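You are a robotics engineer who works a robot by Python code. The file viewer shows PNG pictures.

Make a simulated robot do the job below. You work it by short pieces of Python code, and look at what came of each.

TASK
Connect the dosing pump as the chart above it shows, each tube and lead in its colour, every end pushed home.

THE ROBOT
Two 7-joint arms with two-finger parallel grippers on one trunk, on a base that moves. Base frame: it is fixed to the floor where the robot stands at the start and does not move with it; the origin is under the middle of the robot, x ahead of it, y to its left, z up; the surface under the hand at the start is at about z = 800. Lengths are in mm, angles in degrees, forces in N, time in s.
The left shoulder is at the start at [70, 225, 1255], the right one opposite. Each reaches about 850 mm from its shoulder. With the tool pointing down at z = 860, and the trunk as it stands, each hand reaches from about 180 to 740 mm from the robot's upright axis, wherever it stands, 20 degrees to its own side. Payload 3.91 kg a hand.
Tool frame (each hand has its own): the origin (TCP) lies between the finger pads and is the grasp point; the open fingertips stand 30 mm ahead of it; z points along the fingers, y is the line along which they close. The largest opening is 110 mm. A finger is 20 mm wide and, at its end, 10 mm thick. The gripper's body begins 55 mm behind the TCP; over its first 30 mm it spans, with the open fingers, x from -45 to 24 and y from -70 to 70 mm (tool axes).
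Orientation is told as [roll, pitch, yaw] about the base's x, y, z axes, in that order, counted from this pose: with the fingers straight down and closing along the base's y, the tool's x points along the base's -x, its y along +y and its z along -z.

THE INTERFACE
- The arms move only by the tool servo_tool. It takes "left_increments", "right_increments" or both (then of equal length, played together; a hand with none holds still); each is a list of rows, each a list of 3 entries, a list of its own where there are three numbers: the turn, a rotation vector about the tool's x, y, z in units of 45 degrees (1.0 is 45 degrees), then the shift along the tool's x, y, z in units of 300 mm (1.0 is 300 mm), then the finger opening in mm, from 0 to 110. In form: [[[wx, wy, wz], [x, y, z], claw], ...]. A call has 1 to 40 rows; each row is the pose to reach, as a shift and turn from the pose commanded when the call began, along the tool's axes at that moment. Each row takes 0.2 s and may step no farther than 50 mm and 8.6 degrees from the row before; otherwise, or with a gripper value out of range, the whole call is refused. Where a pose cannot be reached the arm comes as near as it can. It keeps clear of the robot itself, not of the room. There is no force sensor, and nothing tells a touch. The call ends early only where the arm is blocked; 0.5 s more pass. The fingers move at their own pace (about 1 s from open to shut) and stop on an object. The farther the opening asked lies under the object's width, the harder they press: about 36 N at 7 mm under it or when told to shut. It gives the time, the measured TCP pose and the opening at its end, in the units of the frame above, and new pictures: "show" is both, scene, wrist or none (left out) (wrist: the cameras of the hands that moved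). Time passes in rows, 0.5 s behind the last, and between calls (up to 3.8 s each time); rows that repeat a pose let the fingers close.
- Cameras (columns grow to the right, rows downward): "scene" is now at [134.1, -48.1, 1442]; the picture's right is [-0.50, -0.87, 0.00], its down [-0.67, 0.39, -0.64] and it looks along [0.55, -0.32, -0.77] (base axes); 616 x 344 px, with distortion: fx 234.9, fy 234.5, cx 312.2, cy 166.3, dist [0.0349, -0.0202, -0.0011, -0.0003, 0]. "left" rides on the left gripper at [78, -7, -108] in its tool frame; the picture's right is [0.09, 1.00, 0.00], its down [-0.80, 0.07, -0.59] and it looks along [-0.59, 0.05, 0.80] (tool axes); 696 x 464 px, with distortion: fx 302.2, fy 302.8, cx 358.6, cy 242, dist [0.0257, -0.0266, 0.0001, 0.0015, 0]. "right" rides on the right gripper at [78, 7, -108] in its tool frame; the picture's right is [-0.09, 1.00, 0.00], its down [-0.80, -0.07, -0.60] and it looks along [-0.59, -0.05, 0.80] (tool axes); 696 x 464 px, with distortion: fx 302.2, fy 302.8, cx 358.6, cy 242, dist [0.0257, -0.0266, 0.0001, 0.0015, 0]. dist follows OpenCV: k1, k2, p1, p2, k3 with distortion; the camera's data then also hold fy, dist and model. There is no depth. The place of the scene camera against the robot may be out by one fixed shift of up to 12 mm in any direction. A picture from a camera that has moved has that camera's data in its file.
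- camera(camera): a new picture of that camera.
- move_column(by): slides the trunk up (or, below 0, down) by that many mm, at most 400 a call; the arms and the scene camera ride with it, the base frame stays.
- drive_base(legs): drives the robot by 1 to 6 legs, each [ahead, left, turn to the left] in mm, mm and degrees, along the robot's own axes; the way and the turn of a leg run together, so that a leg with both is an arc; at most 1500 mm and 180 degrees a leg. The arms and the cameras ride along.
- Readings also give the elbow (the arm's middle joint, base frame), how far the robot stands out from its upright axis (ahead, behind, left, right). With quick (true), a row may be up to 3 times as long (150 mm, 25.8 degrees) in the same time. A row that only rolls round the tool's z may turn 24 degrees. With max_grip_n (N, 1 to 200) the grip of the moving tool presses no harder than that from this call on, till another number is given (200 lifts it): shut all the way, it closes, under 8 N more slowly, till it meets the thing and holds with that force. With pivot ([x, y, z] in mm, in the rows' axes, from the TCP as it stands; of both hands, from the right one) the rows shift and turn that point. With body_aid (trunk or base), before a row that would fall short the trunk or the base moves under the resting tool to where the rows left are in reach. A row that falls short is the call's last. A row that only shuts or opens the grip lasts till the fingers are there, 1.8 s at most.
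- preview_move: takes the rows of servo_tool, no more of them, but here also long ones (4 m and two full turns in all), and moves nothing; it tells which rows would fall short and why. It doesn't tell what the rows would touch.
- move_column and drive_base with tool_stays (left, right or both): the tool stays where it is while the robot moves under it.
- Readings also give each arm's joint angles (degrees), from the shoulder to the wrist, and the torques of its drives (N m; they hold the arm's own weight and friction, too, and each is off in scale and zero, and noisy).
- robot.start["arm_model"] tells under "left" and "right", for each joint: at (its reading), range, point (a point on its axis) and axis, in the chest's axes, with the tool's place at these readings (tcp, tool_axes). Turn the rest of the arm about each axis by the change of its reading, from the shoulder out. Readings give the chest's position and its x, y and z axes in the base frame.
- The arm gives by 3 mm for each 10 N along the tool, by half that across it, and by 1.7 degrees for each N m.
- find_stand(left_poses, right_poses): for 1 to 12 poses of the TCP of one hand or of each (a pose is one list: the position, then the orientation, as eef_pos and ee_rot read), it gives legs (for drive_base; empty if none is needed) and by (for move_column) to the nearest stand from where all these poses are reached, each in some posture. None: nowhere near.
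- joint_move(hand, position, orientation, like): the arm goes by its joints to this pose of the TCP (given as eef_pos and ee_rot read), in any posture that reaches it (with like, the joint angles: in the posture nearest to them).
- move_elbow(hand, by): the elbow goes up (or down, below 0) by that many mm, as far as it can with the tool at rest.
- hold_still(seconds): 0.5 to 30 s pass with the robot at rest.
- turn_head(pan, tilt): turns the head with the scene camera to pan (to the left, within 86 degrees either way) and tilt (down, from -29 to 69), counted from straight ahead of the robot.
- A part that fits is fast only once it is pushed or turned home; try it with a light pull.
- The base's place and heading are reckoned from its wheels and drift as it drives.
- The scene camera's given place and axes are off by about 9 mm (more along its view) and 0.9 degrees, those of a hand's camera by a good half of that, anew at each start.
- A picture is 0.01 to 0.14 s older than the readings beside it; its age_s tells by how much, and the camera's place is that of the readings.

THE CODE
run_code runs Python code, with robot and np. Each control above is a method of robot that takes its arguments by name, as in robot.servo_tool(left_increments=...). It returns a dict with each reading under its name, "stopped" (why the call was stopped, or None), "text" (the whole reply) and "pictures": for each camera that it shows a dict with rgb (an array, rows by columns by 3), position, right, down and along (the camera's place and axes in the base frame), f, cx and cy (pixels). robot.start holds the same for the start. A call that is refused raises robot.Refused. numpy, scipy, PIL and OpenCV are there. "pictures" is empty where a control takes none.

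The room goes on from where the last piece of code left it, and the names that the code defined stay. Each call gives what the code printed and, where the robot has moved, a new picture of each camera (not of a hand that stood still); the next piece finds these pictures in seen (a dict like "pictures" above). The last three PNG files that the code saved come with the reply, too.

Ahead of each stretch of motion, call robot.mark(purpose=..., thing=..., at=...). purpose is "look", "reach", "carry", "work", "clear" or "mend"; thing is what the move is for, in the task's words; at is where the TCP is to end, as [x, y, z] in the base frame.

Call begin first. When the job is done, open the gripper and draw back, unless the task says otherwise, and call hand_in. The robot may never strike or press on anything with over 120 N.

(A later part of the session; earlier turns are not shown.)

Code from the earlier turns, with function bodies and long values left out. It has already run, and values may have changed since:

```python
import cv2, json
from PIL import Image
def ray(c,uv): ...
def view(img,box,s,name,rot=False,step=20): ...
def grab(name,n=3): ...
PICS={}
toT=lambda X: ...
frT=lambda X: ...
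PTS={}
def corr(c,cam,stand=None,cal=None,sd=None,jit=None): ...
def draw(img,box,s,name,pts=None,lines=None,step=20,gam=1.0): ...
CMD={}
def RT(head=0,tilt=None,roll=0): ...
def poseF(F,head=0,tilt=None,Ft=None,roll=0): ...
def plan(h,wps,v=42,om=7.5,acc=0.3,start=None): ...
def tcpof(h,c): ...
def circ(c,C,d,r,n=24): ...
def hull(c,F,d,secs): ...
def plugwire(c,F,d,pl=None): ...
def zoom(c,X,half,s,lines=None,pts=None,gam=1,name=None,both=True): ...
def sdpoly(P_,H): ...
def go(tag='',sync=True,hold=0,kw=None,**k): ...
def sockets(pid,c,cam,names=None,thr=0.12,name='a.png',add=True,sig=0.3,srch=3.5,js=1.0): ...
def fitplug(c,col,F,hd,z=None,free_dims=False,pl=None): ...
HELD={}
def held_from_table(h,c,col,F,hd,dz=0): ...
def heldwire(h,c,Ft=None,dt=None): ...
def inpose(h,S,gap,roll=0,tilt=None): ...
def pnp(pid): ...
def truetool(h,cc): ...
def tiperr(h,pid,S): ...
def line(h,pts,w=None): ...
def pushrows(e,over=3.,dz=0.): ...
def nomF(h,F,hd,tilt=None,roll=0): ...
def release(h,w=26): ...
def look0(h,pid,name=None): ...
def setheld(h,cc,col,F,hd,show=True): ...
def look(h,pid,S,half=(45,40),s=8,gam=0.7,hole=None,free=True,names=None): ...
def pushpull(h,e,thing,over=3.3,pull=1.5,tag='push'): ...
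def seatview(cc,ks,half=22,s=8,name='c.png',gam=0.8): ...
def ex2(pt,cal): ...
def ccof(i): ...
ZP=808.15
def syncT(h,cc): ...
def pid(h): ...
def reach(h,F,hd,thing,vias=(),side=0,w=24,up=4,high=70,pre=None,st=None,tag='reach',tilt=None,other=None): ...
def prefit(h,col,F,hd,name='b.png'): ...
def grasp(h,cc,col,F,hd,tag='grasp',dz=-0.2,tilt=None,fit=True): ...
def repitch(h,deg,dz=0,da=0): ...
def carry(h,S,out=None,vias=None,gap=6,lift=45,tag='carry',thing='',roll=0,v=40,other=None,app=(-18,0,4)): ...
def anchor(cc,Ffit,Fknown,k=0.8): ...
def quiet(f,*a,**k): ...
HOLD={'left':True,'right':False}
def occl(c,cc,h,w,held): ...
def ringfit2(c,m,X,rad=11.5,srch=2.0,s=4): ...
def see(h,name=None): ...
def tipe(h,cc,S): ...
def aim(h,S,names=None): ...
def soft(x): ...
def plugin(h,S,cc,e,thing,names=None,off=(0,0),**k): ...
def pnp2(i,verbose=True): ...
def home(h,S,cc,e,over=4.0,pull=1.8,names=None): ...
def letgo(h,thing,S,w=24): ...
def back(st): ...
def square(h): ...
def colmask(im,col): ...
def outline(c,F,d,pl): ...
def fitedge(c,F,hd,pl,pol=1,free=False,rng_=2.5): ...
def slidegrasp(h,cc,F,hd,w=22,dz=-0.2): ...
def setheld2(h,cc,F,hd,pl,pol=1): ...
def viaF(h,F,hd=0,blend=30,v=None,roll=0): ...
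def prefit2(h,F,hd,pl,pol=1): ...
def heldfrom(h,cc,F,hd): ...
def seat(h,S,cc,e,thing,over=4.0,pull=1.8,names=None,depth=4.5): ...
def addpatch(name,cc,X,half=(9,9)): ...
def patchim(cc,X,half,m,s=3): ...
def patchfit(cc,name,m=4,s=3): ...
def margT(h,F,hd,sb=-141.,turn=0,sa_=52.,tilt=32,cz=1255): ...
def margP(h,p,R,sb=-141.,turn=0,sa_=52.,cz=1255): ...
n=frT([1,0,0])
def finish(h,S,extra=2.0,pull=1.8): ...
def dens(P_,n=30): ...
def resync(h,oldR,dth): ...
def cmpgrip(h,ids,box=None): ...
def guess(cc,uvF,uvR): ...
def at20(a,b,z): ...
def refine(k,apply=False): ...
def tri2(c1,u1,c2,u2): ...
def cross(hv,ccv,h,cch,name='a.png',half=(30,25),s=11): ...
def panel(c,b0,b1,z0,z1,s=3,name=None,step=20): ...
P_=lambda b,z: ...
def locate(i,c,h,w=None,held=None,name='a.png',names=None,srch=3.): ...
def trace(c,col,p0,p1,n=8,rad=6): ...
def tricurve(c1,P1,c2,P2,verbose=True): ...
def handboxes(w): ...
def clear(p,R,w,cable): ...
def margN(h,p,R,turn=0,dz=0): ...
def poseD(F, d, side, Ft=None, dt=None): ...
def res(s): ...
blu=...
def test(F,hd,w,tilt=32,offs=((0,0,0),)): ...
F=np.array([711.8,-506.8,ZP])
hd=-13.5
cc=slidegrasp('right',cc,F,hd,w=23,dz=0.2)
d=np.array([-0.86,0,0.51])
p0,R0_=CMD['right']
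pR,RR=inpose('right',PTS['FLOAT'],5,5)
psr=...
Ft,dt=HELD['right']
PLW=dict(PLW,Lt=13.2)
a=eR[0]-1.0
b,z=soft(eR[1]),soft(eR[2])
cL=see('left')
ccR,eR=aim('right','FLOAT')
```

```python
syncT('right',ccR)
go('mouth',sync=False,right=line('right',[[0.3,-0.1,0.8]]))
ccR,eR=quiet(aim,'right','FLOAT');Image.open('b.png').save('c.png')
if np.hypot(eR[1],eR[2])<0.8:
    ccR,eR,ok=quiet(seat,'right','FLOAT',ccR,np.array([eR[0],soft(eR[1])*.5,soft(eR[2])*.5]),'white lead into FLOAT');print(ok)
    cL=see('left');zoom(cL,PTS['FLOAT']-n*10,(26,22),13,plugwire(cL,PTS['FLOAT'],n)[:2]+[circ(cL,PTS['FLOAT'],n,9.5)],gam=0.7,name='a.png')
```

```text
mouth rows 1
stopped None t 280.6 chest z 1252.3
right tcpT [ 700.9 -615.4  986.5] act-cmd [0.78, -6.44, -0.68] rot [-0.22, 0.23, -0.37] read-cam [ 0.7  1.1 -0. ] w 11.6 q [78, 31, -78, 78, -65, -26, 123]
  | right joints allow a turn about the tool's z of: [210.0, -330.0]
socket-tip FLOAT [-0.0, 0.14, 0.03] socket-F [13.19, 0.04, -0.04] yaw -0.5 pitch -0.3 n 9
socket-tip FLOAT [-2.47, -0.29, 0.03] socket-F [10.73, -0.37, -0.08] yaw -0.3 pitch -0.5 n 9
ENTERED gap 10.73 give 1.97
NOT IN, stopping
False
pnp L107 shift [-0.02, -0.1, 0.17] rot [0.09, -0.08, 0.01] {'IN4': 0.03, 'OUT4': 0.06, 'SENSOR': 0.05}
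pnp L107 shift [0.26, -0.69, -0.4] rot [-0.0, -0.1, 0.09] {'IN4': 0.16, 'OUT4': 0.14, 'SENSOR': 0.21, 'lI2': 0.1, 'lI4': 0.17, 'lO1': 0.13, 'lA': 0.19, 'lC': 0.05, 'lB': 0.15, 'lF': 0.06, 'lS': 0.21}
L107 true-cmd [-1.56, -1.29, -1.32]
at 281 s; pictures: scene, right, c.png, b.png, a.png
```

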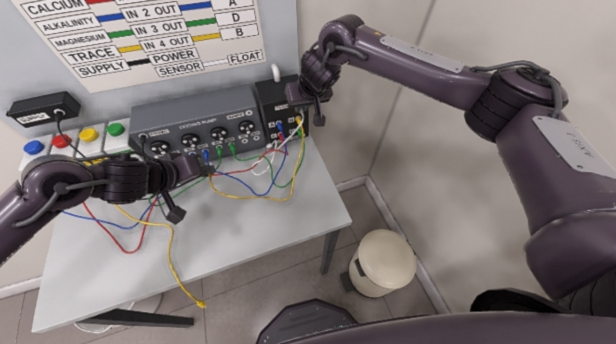

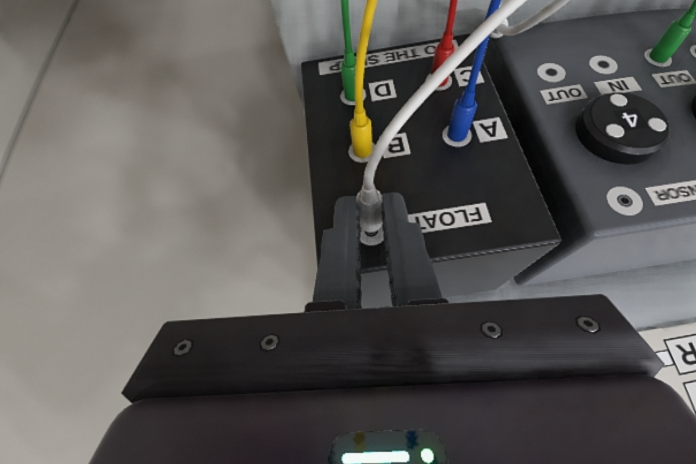

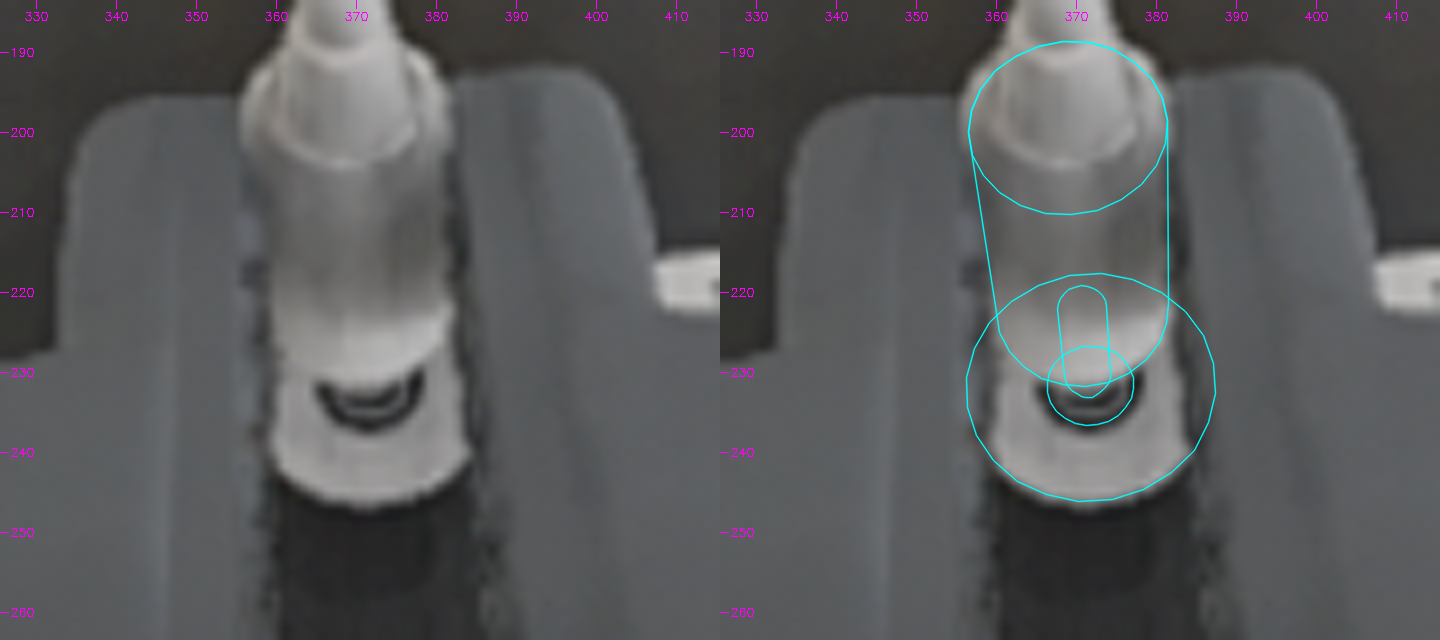

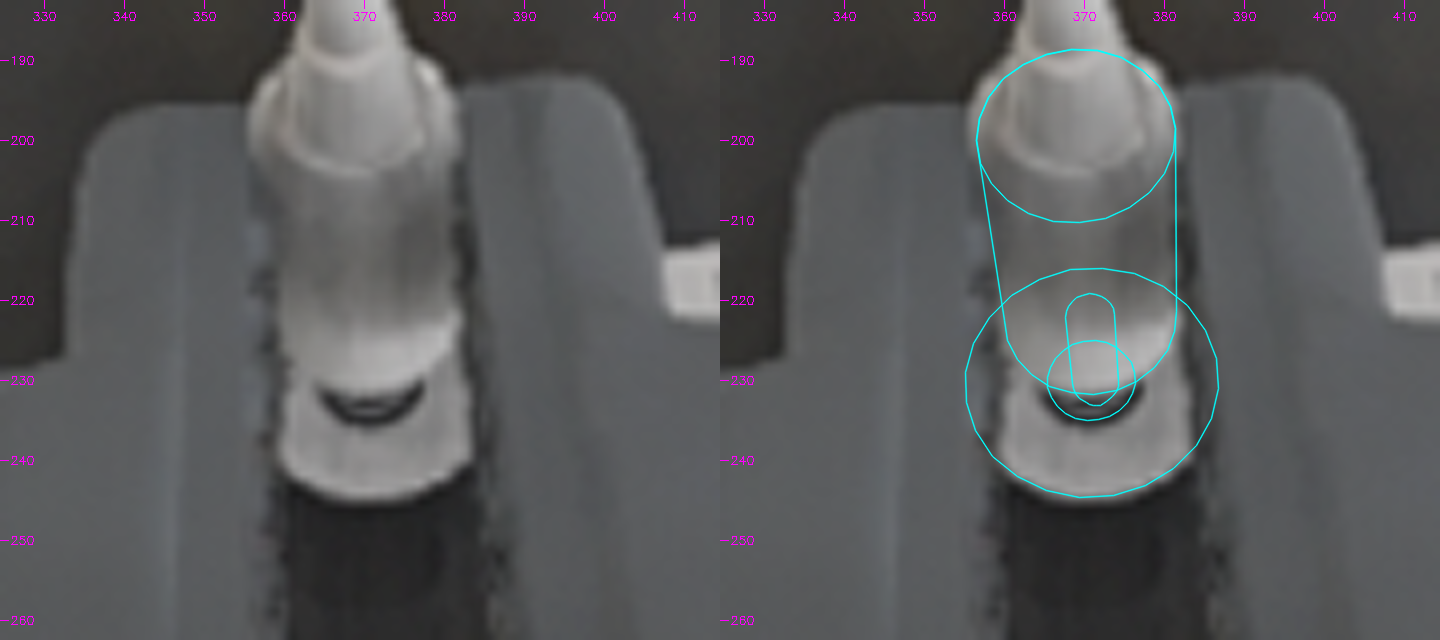

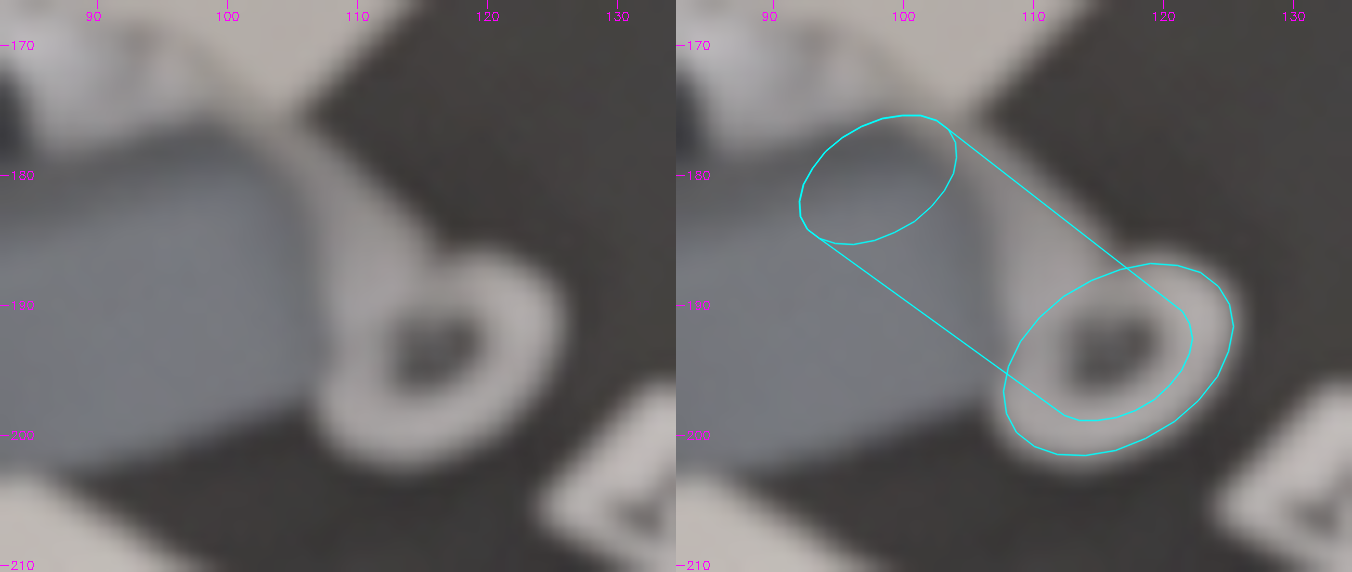

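```python
go('enter',sync=False,right=line('right',[[1.5,0,0],[3,0,0]]))
ccR,eR=quiet(aim,'right','FLOAT');give=toT(CMD['right'][0]-truetool('right',ccR)[0]);print('give',give)
if eR[0]<-4.3:
    ccR,eR,ok=quiet(home,'right','FLOAT',ccR,eR);print(ok)
    cL=see('left');zoom(cL,PTS['FLOAT']-n*10,(26,22),13,plugwire(cL,PTS['FLOAT'],n)[:2]+[circ(cL,PTS['FLOAT'],n,9.5)],gam=0.7,name='c.png')
```

```text
enter rows 2
stopped None t 282.3 chest z 1253.3
right tcpT [ 706.2 -614.8  986.4] act-cmd [-1.96, -5.58, -0.97] rot [-0.16, 0.41, -0.21] read-cam [ 0.5  0.7 -0.4] w 11.6 q [79, 30, -78, 76, -64, -25, 122]
  | right joints allow a turn about the tool's z of: [210.0, -330.0]
socket-tip FLOAT [-5.77, -0.3, 0.06] socket-F [7.43, -0.37, -0.06] yaw -0.3 pitch -0.5 n 8
give [ 1.6 -0.3 -0.1]
socket-tip FLOAT [-12.79, -0.18, -0.06] socket-F [0.41, -0.21, -0.3] yaw -0.1 pitch -1.0 n 7
PUSHED gap 0.41 give 4.16
socket-tip FLOAT [-12.79, -0.13, -0.17] socket-F [0.41, -0.19, -0.29] yaw -0.3 pitch -0.5 n 8
PULLED gap 0.41 moved 0.00 stretch 1.54
True
pnp L108 shift [0.61, 0.8, 0.73] rot [0.05, -0.1, 0.07] {'IN4': 0.05, 'OUT4': 0.05, 'SENSOR': 0.03}
pnp L108 shift [0.78, 0.05, 0.13] rot [-0.05, -0.12, 0.19] {'IN4': 0.17, 'OUT4': 0.14, 'SENSOR': 0.2, 'lI2': 0.1, 'lI4': 0.18, 'lO1': 0.12, 'lA': 0.16, 'lC': 0.07, 'lB': 0.12, 'lF': 0.05, 'lS': 0.18}
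L108 true-cmd [-0.57, -1.46, -1.72]
at 284 s; pictures: scene, right, a.png, b.png, c.png
```

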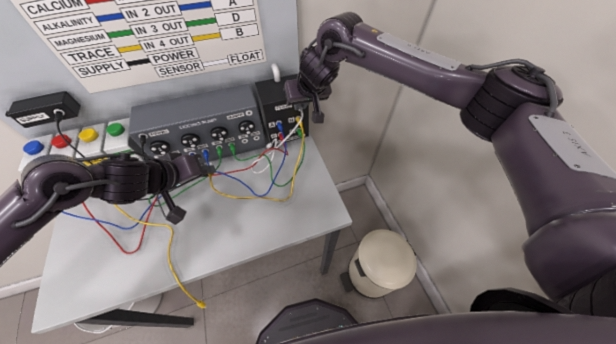

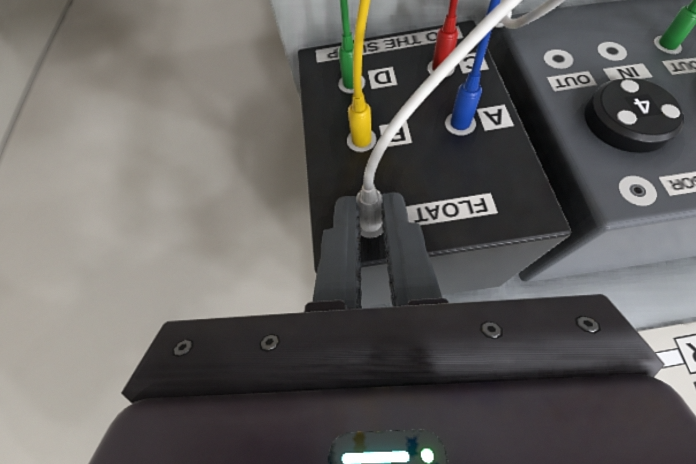

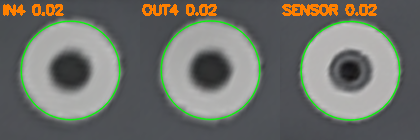

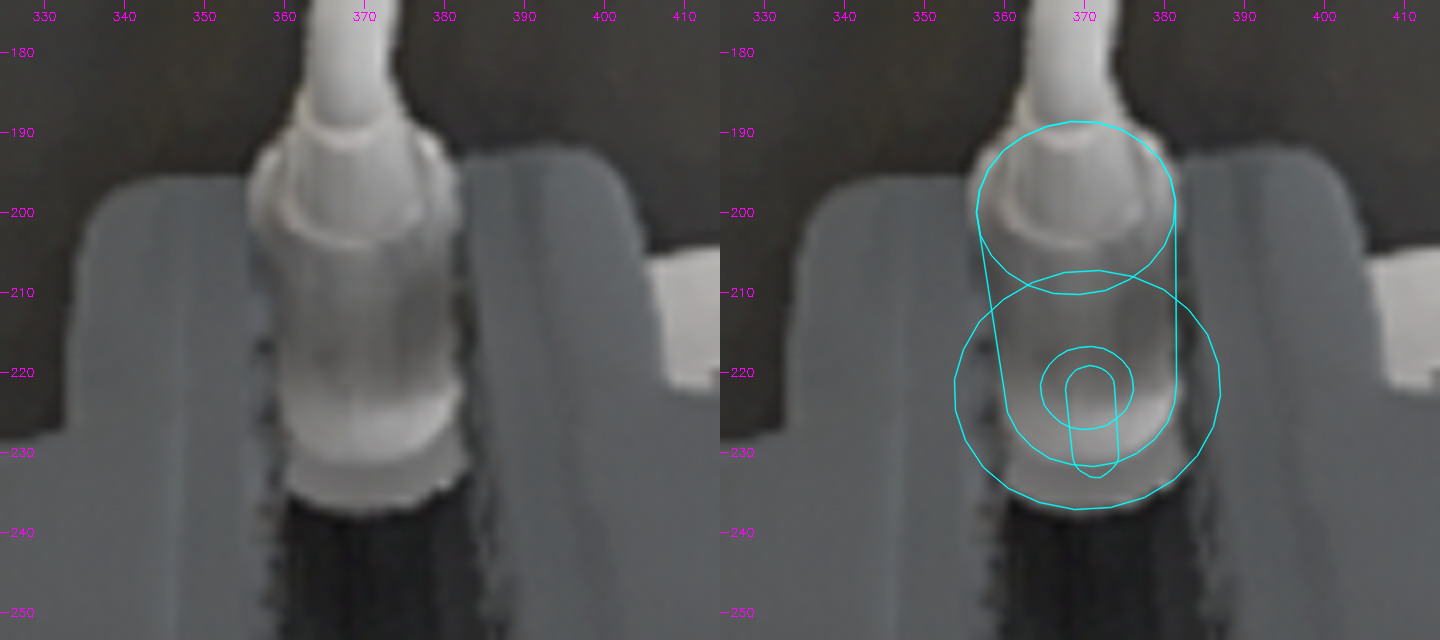

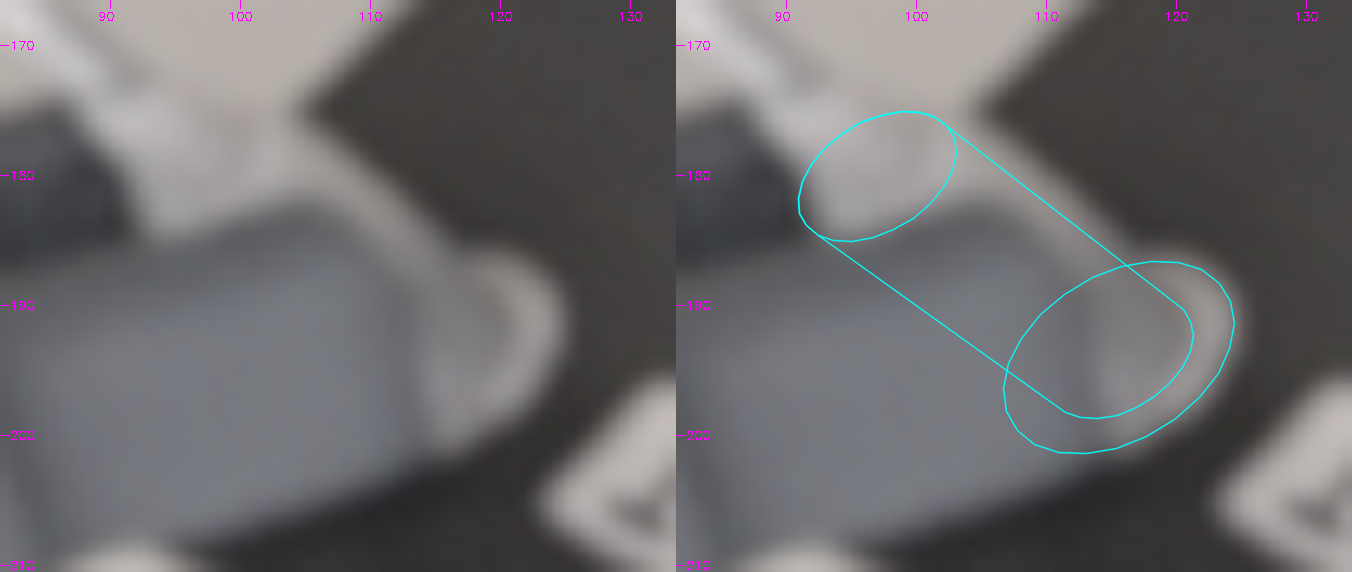

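```python
draw(cL['rgb'],(120,0,400,200),5,'a.png',gam=0.8)
cs=corr(grab('scene'),'scene',4,jit=PICS['S1']['jit']);view(cs['rgb'],(195,100,325,215),9,'b.png',step=10)
draw(ccof('R88')['rgb'],(400,0,640,120),5,'c.png',gam=0.8)
```

```text
at 284 s; pictures: a.png, b.png, c.png
```

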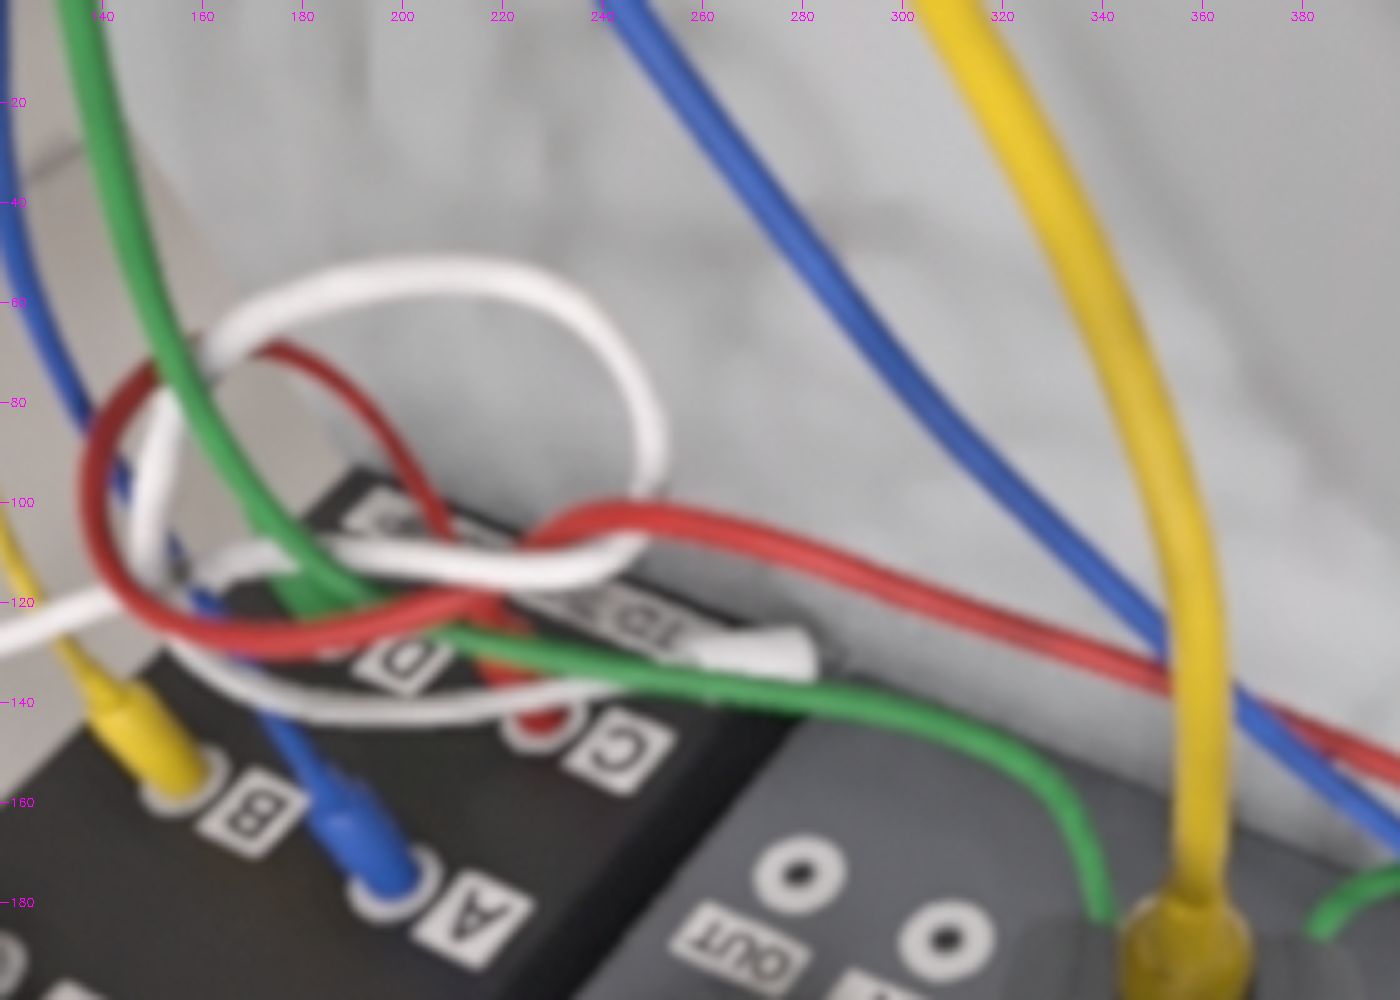

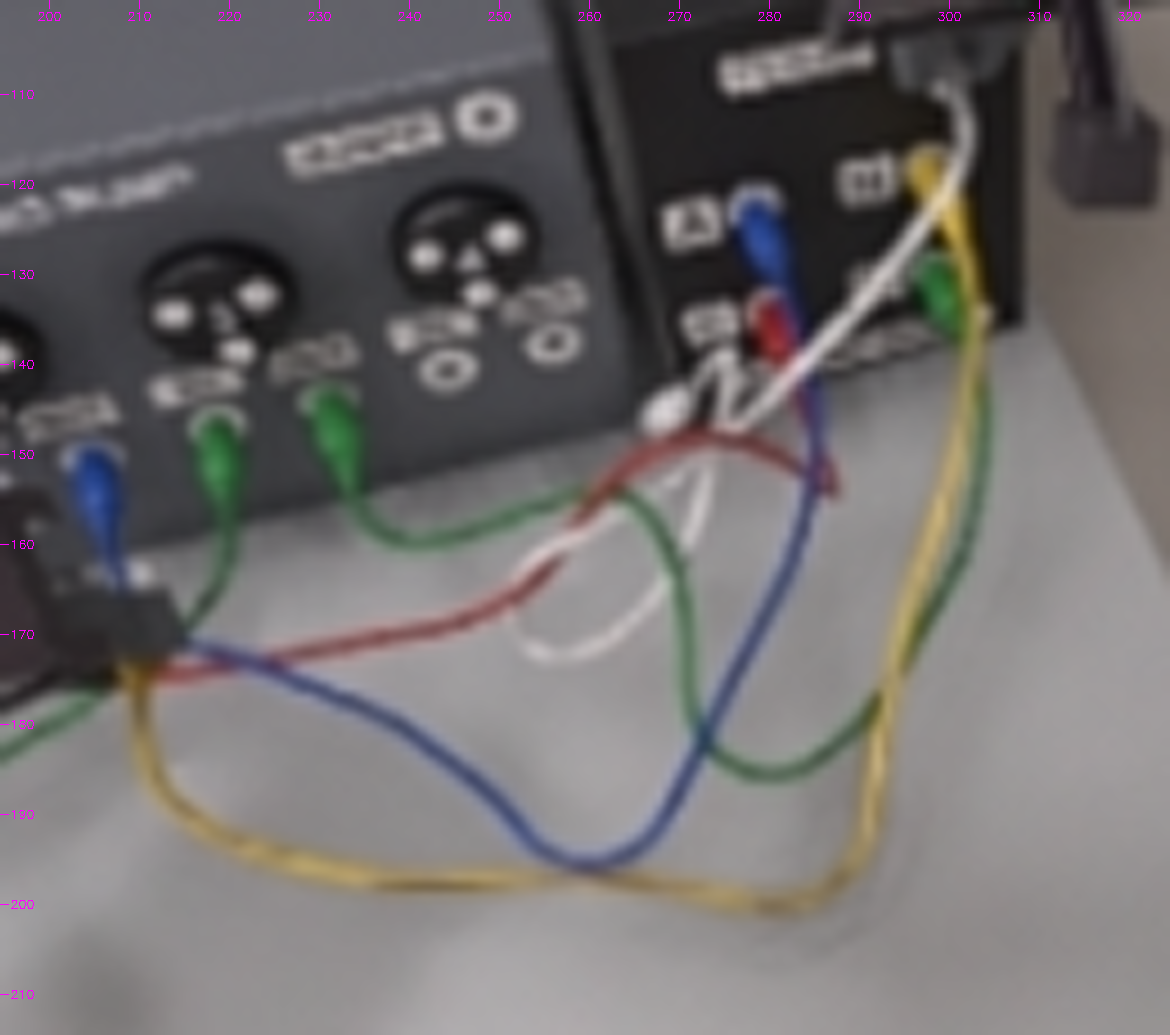

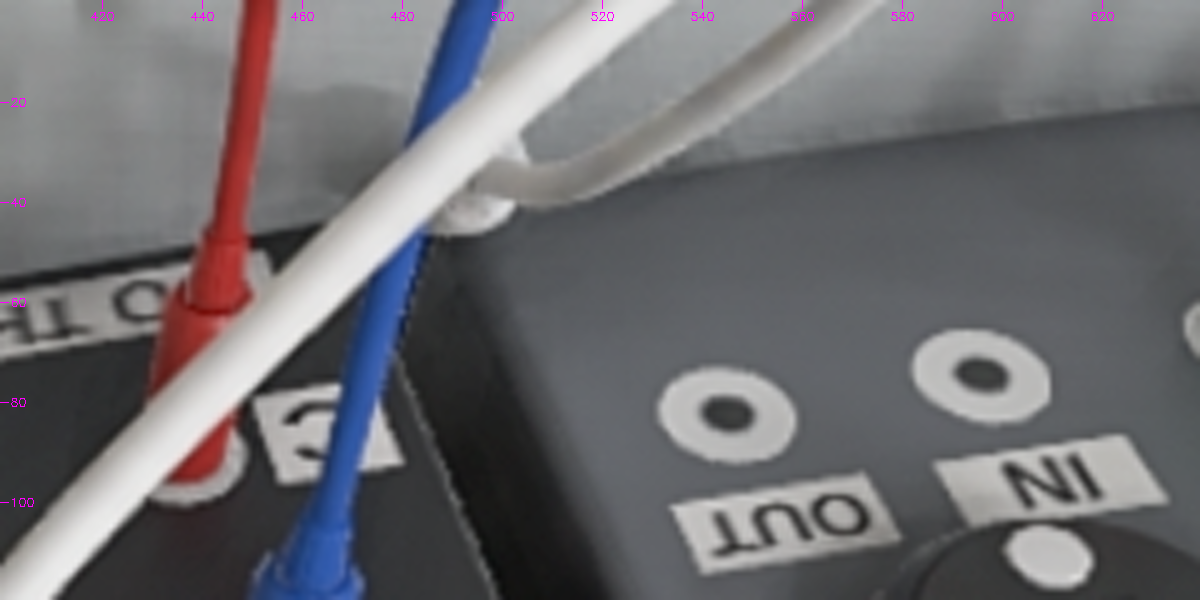

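```python
def dtw3(c1,P1,c2,P2,n=6):
    D1,D2=dens(P1,n),dens(P2,n);A=[ray(c1,p) for p in D1];B=[ray(c2,p) for p in D2]
    o1,o2=A[0][0],B[0][0];V1=np.array([a[1] for a in A]);V2=np.array([b[1] for b in B]);V1/=np.linalg.norm(V1,axis=1)[:,None];V2/=np.linalg.norm(V2,axis=1)[:,None]
    w=o2-o1;c=V1@V2.T;d1=(V1@w)[:,None];d2=(V2@w)[None];t1=(d1-c*d2)/(1-c*c);t2=(c*d1-d2)/(1-c*c)
    X1=o1+V1[:,None]*t1[...,None];X2=o2+V2[None]*t2[...,None];M=np.linalg.norm(X1-X2,axis=2);X=(X1+X2)/2
    N1,N2=M.shape;C=np.full((N1,N2),1e9);Bk={};C[0,:]=M[0];C[:,0]=M[:,0]
    for i in range(1,N1):
        for j in range(1,N2):
            o=[(C[p]+M[i,j]+0.35*np.linalg.norm(X[i,j]-X[p]),p) for p in((i-1,j-1),(i-1,j),(i,j-1))];C[i,j],Bk[i,j]=min(o)
    p=(N1-1,N2-1);path=[p]
    while p in Bk: p=Bk[p];path.append(p)
    path=path[::-1];Q=np.array([toT(X[p]) for p in path]);m=np.array([M[p] for p in path])
    from scipy.ndimage import gaussian_filter1d
    Q=gaussian_filter1d(Q,2.5,axis=0,mode='nearest');s=np.r_[0,np.cumsum(np.linalg.norm(np.diff(Q,axis=0),axis=1))]
    ss=np.linspace(0,s[-1],max(3,int(s[-1]/18)));Qs=np.stack([np.interp(ss,s,Q[:,k]) for k in range(3)],1);print('len',round(s[-1]),'miss',np.round([np.median(m),m.max()],1));return Qs
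wL=[(120,127),(140,120),(160,116),(175,110),(195,111),(215,113),(235,114),(246,108),(250,98),(250,85),(243,70),(230,58),(210,54),(185,57),(167,66),(156,80),(150,95),(149,110),(155,128),(168,138),(190,142),(215,141),(240,137),(258,132),(270,130.5),(280,131)]
wS=[(290,134),(281,143),(275,148),(268,153),(260,158),(253,162),(250,167),(253,172),(258,172.5),(265,169),(270,162),(273,153),(274.5,146),(275.3,140.5),(274.5,139),(272,141),(269.5,144),(267.5,146)]
rL=[(216,120),(212,110),(205,95),(190,76),(172,68),(150,75),(139,90),(139,108),(148,122),(170,128),(195,125),(215,118),(228,107),(245,102),(270,107),(310,123),(350,136),(400,155)]
rS=[(282,140),(284,146),(287,154),(283,151),(277,148),(270,148.5),(263,153),(258,158),(255,163),(249,168),(235,171),(222,173.5),(212,174.5)]
gL=[(340,182),(332,160),(315,147),(280,140),(240,134),(210,126),(190,118),(175,103),(160,80),(148,50),(140,20),(136,0)]
gS=[(232.5,153),(236,158),(241,160),(250,157.5),(260,154),(266,156),(270,163),(271,172)]
WH=dtw3(cL,wL,cs,wS);print(np.round(WH).astype(int).tolist())
RD_=dtw3(cL,rL,cs,rS);print(np.round(RD_).astype(int).tolist())
GR=dtw3(cL,gL,cs,gS);print(np.round(GR).astype(int).tolist())
def plot3(cabs,name,box=((520,750),(-640,-300),(800,980)),s=2.6):
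    (a0,a1),(b0,b1),(z0,z1)=box;views=[(lambda q:((b1-q[1])*s,(a1-q[0])*s),(b1-b0,a1-a0),2),(lambda q:((b1-q[1])*s,(z1-q[2])*s),(b1-b0,z1-z0),0),(lambda q:((q[0]-a0)*s,(z1-q[2])*s),(a1-a0,z1-z0),1)];ims=[]
    for f,(w,h),k in views:
        im=np.full((int(h*s),int(w*s),3),110,'u1');segs=[]
        for Q,col in cabs:
            D=dens(Q,4);segs+=[(((p[k]+q[k])*(1,1,1)[k]*(-1 if k==0 else 1)),p,q,col) for p,q in zip(D[:-1],D[1:])]
        for K in('OUT3','IN4','OUT4','A','B','C','D','SENSOR','FLOAT'):
            u=tuple(int(v) for v in f(toT(PTS[K])));cv2.circle(im,u,6,(0,0,0),1);cv2.putText(im,K,(u[0]+6,u[1]+12),0,.4,(0,0,0),1)
        for _,p,q,col in sorted(segs,key=lambda t:t[0]): cv2.line(im,tuple(int(v) for v in f(p)),tuple(int(v) for v in f(q)),col,8,cv2.LINE_AA)
        ims.append(im)
    W=ims[0].shape[1]+ims[2].shape[1]+6;out=np.zeros((ims[0].shape[0]+ims[1].shape[0]+6,W,3),'u1');out[:ims[0].shape[0],:ims[0].shape[1]]=ims[0];out[-ims[1].shape[0]:,:ims[1].shape[1]]=ims[1];out[-ims[2].shape[0]:,-ims[2].shape[1]:]=ims[2]
    Image.fromarray(out).save(name)
plot3([(WH,(255,255,255)),(RD_,(220,30,30)),(GR,(30,170,50)),(blu,(30,60,230))],'a.png')
```

```text
len 366 miss [0.7 4.6]
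[[581, -436, 950], [588, -432, 933], [599, -430, 917], [611, -429, 902], [614, -424, 887], [603, -431, 875], [592, -440, 882], [591, -456, 890], [598, -472, 898], [610, -485, 906], [624, -495, 913], [642, -503, 915], [659, -510, 911], [676, -513, 901], [689, -509, 889], [691, -496, 876], [700, -491, 859], [711, -490, 844], [723, -491, 829], [736, -491, 814]]
len 345 miss [0.6 9.9]
[[707, -540, 848], [688, -540, 845], [669, -540, 847], [652, -539, 854], [640, -537, 869], [632, -531, 886], [631, -522, 902], [634, -508, 915], [637, -490, 915], [631, -471, 913], [626, -454, 906], [619, -439, 897], [610, -423, 894], [617, -411, 882], [622, -393, 877], [627, -375, 872], [632, -357, 868], [635, -339, 865], [632, -322, 872]]
len 192 miss [ 0.7 11.2]
[[700, -382, 859], [681, -392, 857], [669, -408, 863], [661, -425, 872], [653, -441, 884], [645, -458, 894], [630, -469, 903], [610, -476, 903], [589, -477, 899], [569, -474, 893]]
at 284 s; pictures: a.png
```

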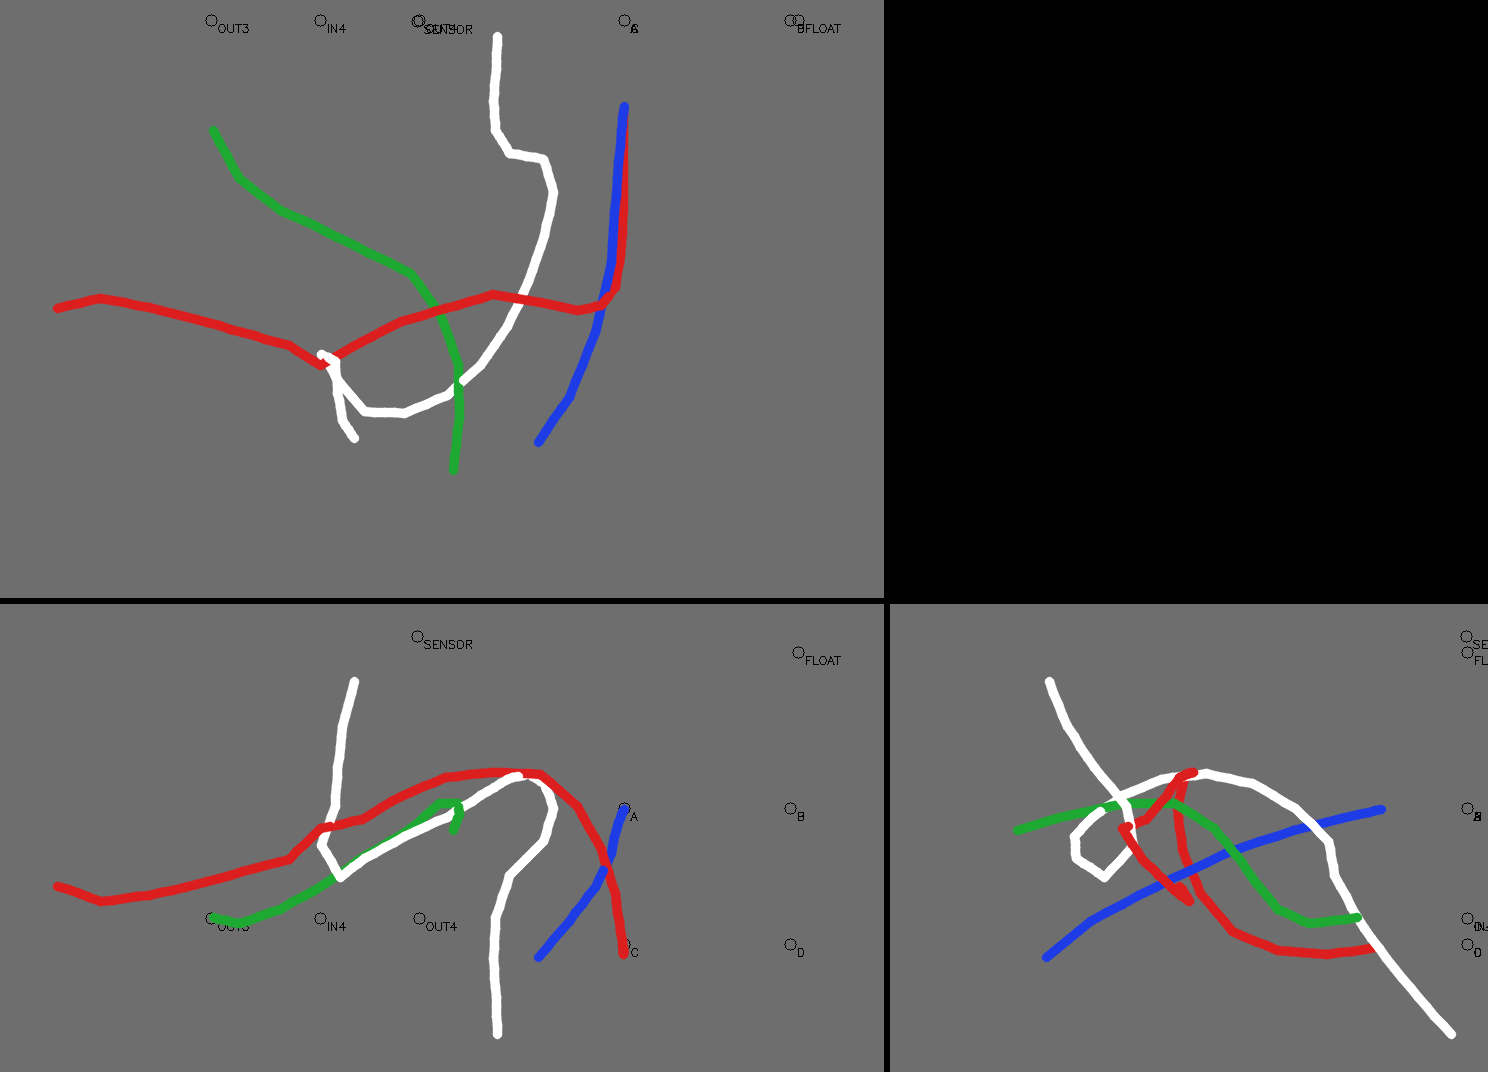

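```python
preR,stR=letgo('right','white lead','FLOAT',w=24)
wr=[(stR[0]+frT([-20,-2,32]),stR[1],24,15,20),(frT([682,-540,1010]),RT(0,31,0),24,30),(frT([688,-492,962]),RT(0,30,0),24,0,22)]
robot.mark(purpose="reach",thing="white lead, free plug",at=frT([708,-491,850]).tolist())
r=go('reach',sync=False,right=preR+plan('right',wr,start=stR))
cL=see('left');cR=see('right')
zoom(cR,frT([722,-491,832]),(70,70),5,gam=0.8,name='a.png',both=False)
draw(cL['rgb'],(80,20,340,220),5,'b.png',gam=0.8)
```

```text
reach rows 10
stopped None t 286.9 chest z 1252.0
right tcpT [ 688.7 -498.9  961.6] act-cmd [0.7, -6.87, -0.44] rot [-0.22, 0.4, -0.28] read-cam [1.6 0.3 1.6] w 23.4 q [79, 12, -84, 71, -69, -34, 133]
  | right joints allow a turn about the tool's z of: [180.0, -340.0]
pnp L109 shift [-0.76, 0.22, 0.43] rot [0.1, -0.08, 0.0] {'IN4': 0.08, 'OUT4': 0.07, 'SENSOR': 0.07}
pnp L109 shift [-0.73, -0.13, -0.3] rot [-0.02, -0.13, 0.07] {'IN4': 0.17, 'OUT4': 0.16, 'SENSOR': 0.19, 'lI2': 0.09, 'lI4': 0.19, 'lO1': 0.09, 'lA': 0.16, 'lC': 0.05, 'lB': 0.15, 'lS': 0.19}
L109 true-cmd [-1.25, -1.22, -1.53]
pnp R95 shift [0.15, 0.79, 1.33] rot [-0.0, -0.06, -0.02] {'IN4': 0.01, 'OUT4': 0.01}
pnp R95 shift [0.38, 0.88, 1.11] rot [-0.0, -0.06, -0.03] {'IN4': 0.06, 'OUT4': 0.02, 'lO2': 0.07, 'lI3': 0.06, 'lO3': 0.07, 'lI4': 0.07, 'lO4': 0.09, 'lC': 0.05, 'lD': 0.13, 'lB': 0.11}
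R95 true-cmd [0.36, -1.39, 0.79]
at 287 s; pictures: scene, right, a.png, b.png
```

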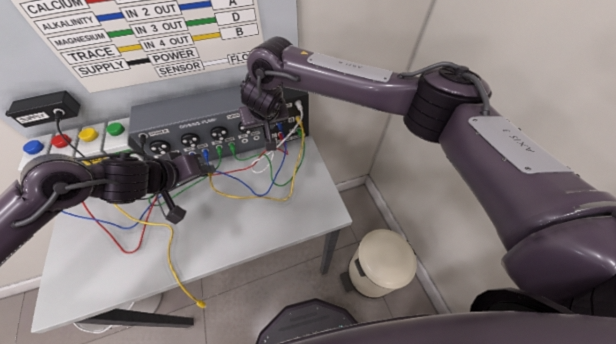

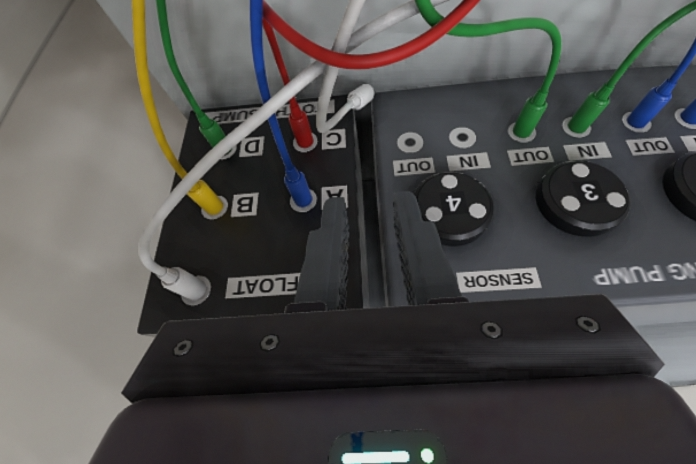

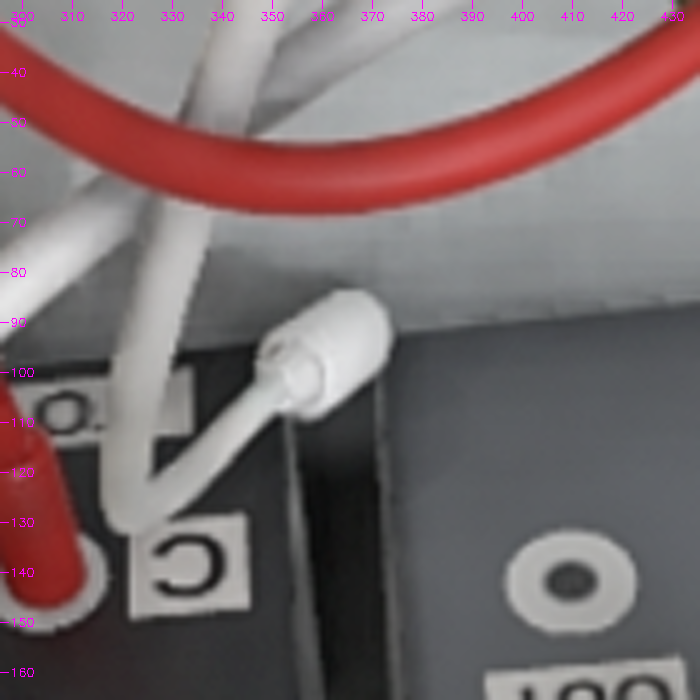

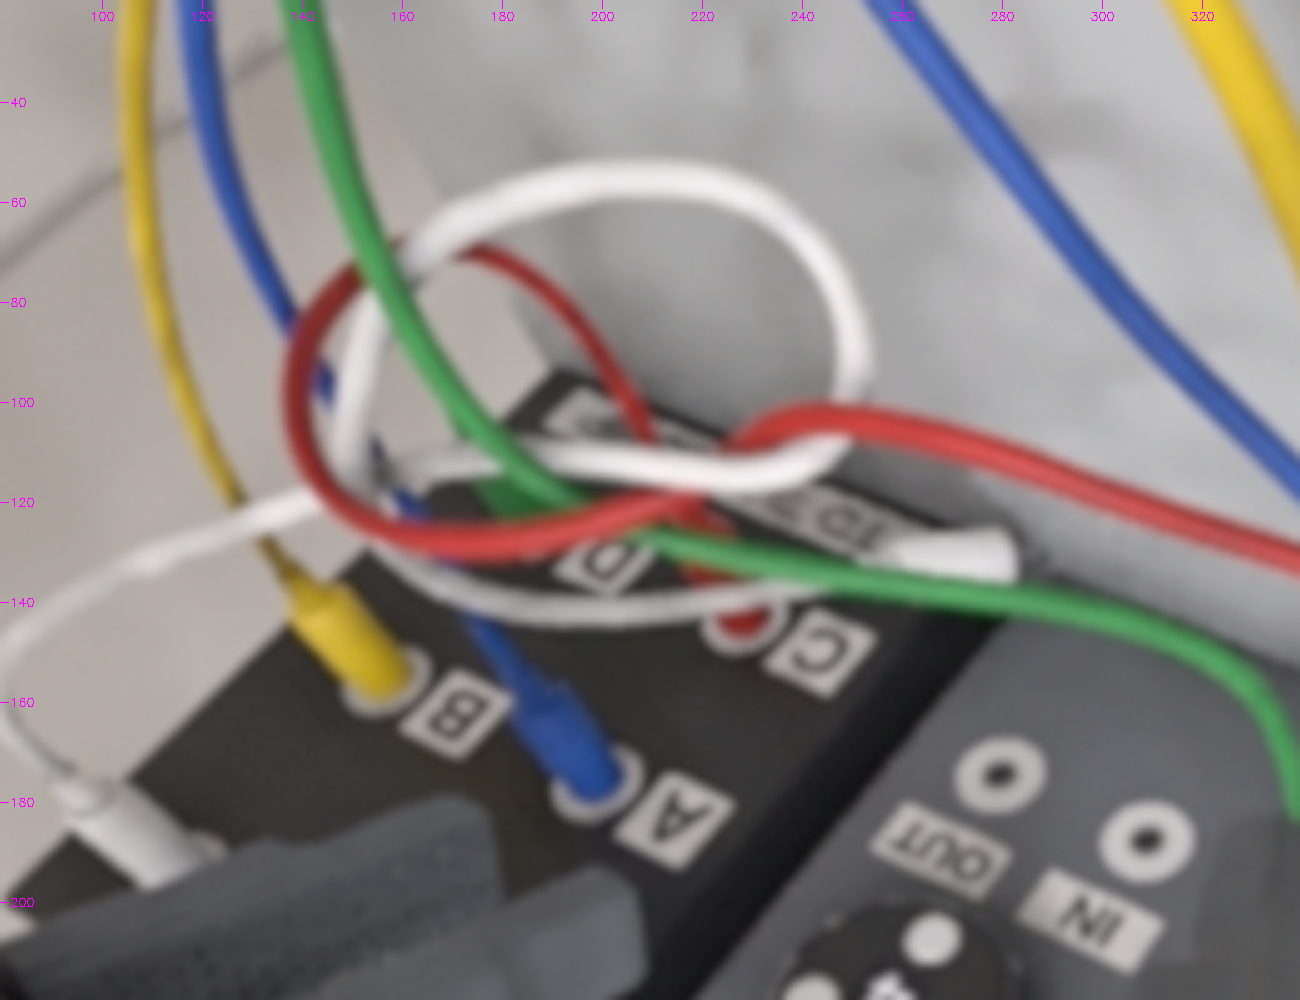

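```python
Fw,m1=tri2(cR,(366.3,91),cL,(280,131.3));Rw,m2=tri2(cR,(355.2,101.3),cL,(266,131.8));dW=(Fw-Rw)/np.linalg.norm(Fw-Rw)
print(toT(Fw),toT(Rw),m1,m2,'len',np.linalg.norm(Fw-Rw),'axis',np.round(toT(dW),2).tolist(),np.round(toT(dW*100)))
Image.fromarray(np.vstack([zoom(c_,Fw-dW*10,(30,22),10,plugwire(c_,Fw,dW,PLW),gam=0.8) for c_ in(cR,cL)])).save('a.png')
WC=dtw3(cR,[(348,106),(335,119),(324,130),(321,120),(323,100),(329,75),(338,50),(347,28),(358,3)],cL,[(252,134),(240,137),(215,141),(190,142),(168,138),(155,128),(149,110),(150,95),(156,80)]);print(np.round(WC).astype(int).tolist())
WF=dtw3(cR,[(160,272),(145,250),(160,218),(200,170),(250,125),(300,82),(350,42),(410,8)],cL,[(92,176),(79,160),(90,142),(110,131),(140,120),(160,115),(175,110),(195,111)]);print(np.round(WF).astype(int).tolist())
RD2=dtw3(cR,[(296,108),(280,60),(268,20),(290,35),(325,56),(360,62),(410,48),(445,25),(470,3)],cL,[(212,110),(205,95),(190,76),(172,68),(150,75),(139,90),(139,108),(148,122),(170,128),(195,125)]);print(np.round(RD2).astype(int).tolist())
```

```text
[ 734.2 -490.4  812.6] [ 730.5 -499.9  824.5] 0.703433500105816 2.212020969294991 len 15.629823741127872 axis [0.24, 0.61, -0.76] [ 24.  61. -76.]
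len 93 miss [ 0.6 12.6]
[[666, -501, 904], [673, -513, 904], [652, -509, 913], [631, -500, 914], [619, -494, 901]]
len 168 miss [0.3 1.4]
[[703, -604, 960], [684, -595, 956], [671, -581, 949], [660, -564, 942], [651, -547, 935], [643, -529, 926], [638, -512, 916], [636, -496, 903], [633, -477, 896]]
len 85 miss [ 0.6 21.8]
[[642, -523, 909], [630, -509, 913], [632, -483, 917], [625, -458, 910]]
at 287 s; pictures: a.png
```

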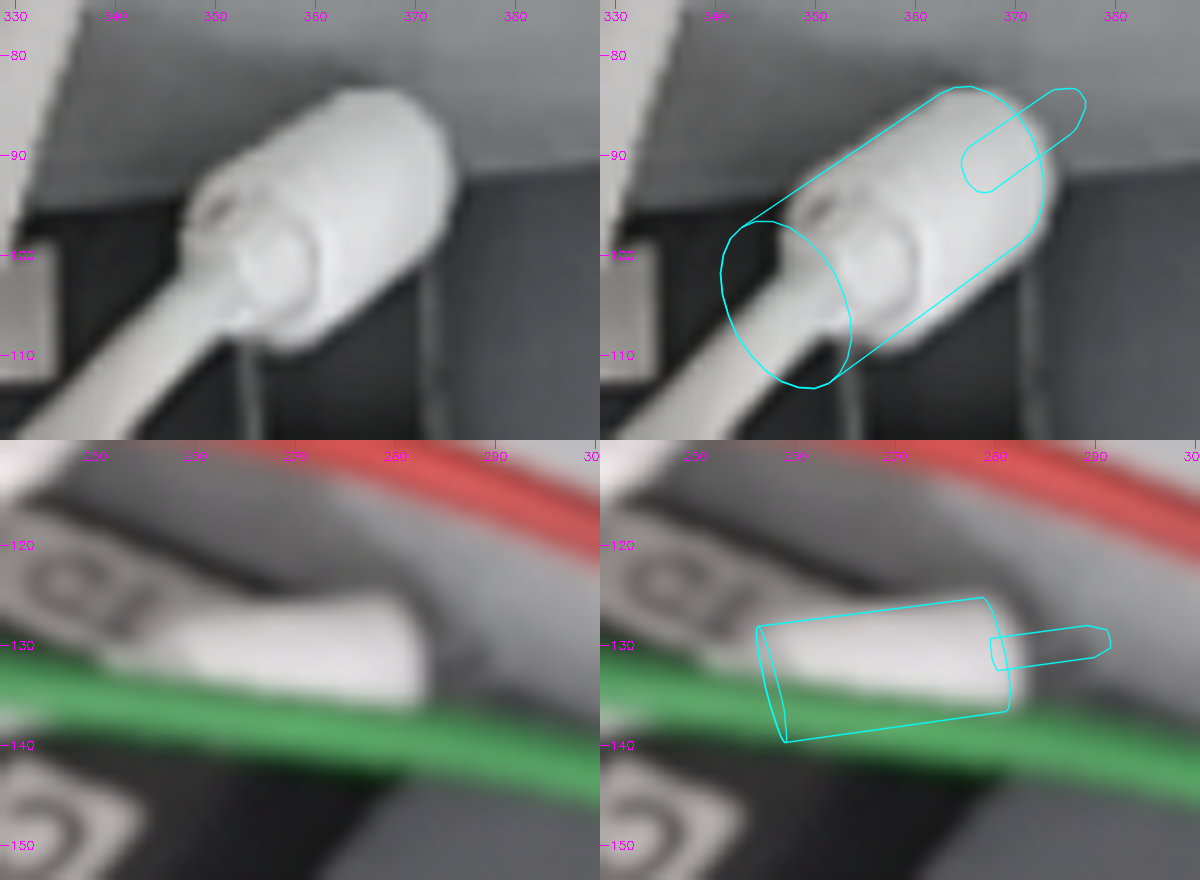

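```python
import inspect
cS=corr(grab('scene'),'scene',4,jit=PICS['S1']['jit'])
Image.fromarray(cS['rgb']).resize((1848,1032),Image.LANCZOS).save('a.png')
Image.fromarray(cL['rgb']).resize((1392,928),Image.LANCZOS).save('b.png')
Image.fromarray(cR['rgb']).resize((1392,928),Image.LANCZOS).save('c.png')
```

```text
at 287 s; pictures: a.png, b.png, c.png
```

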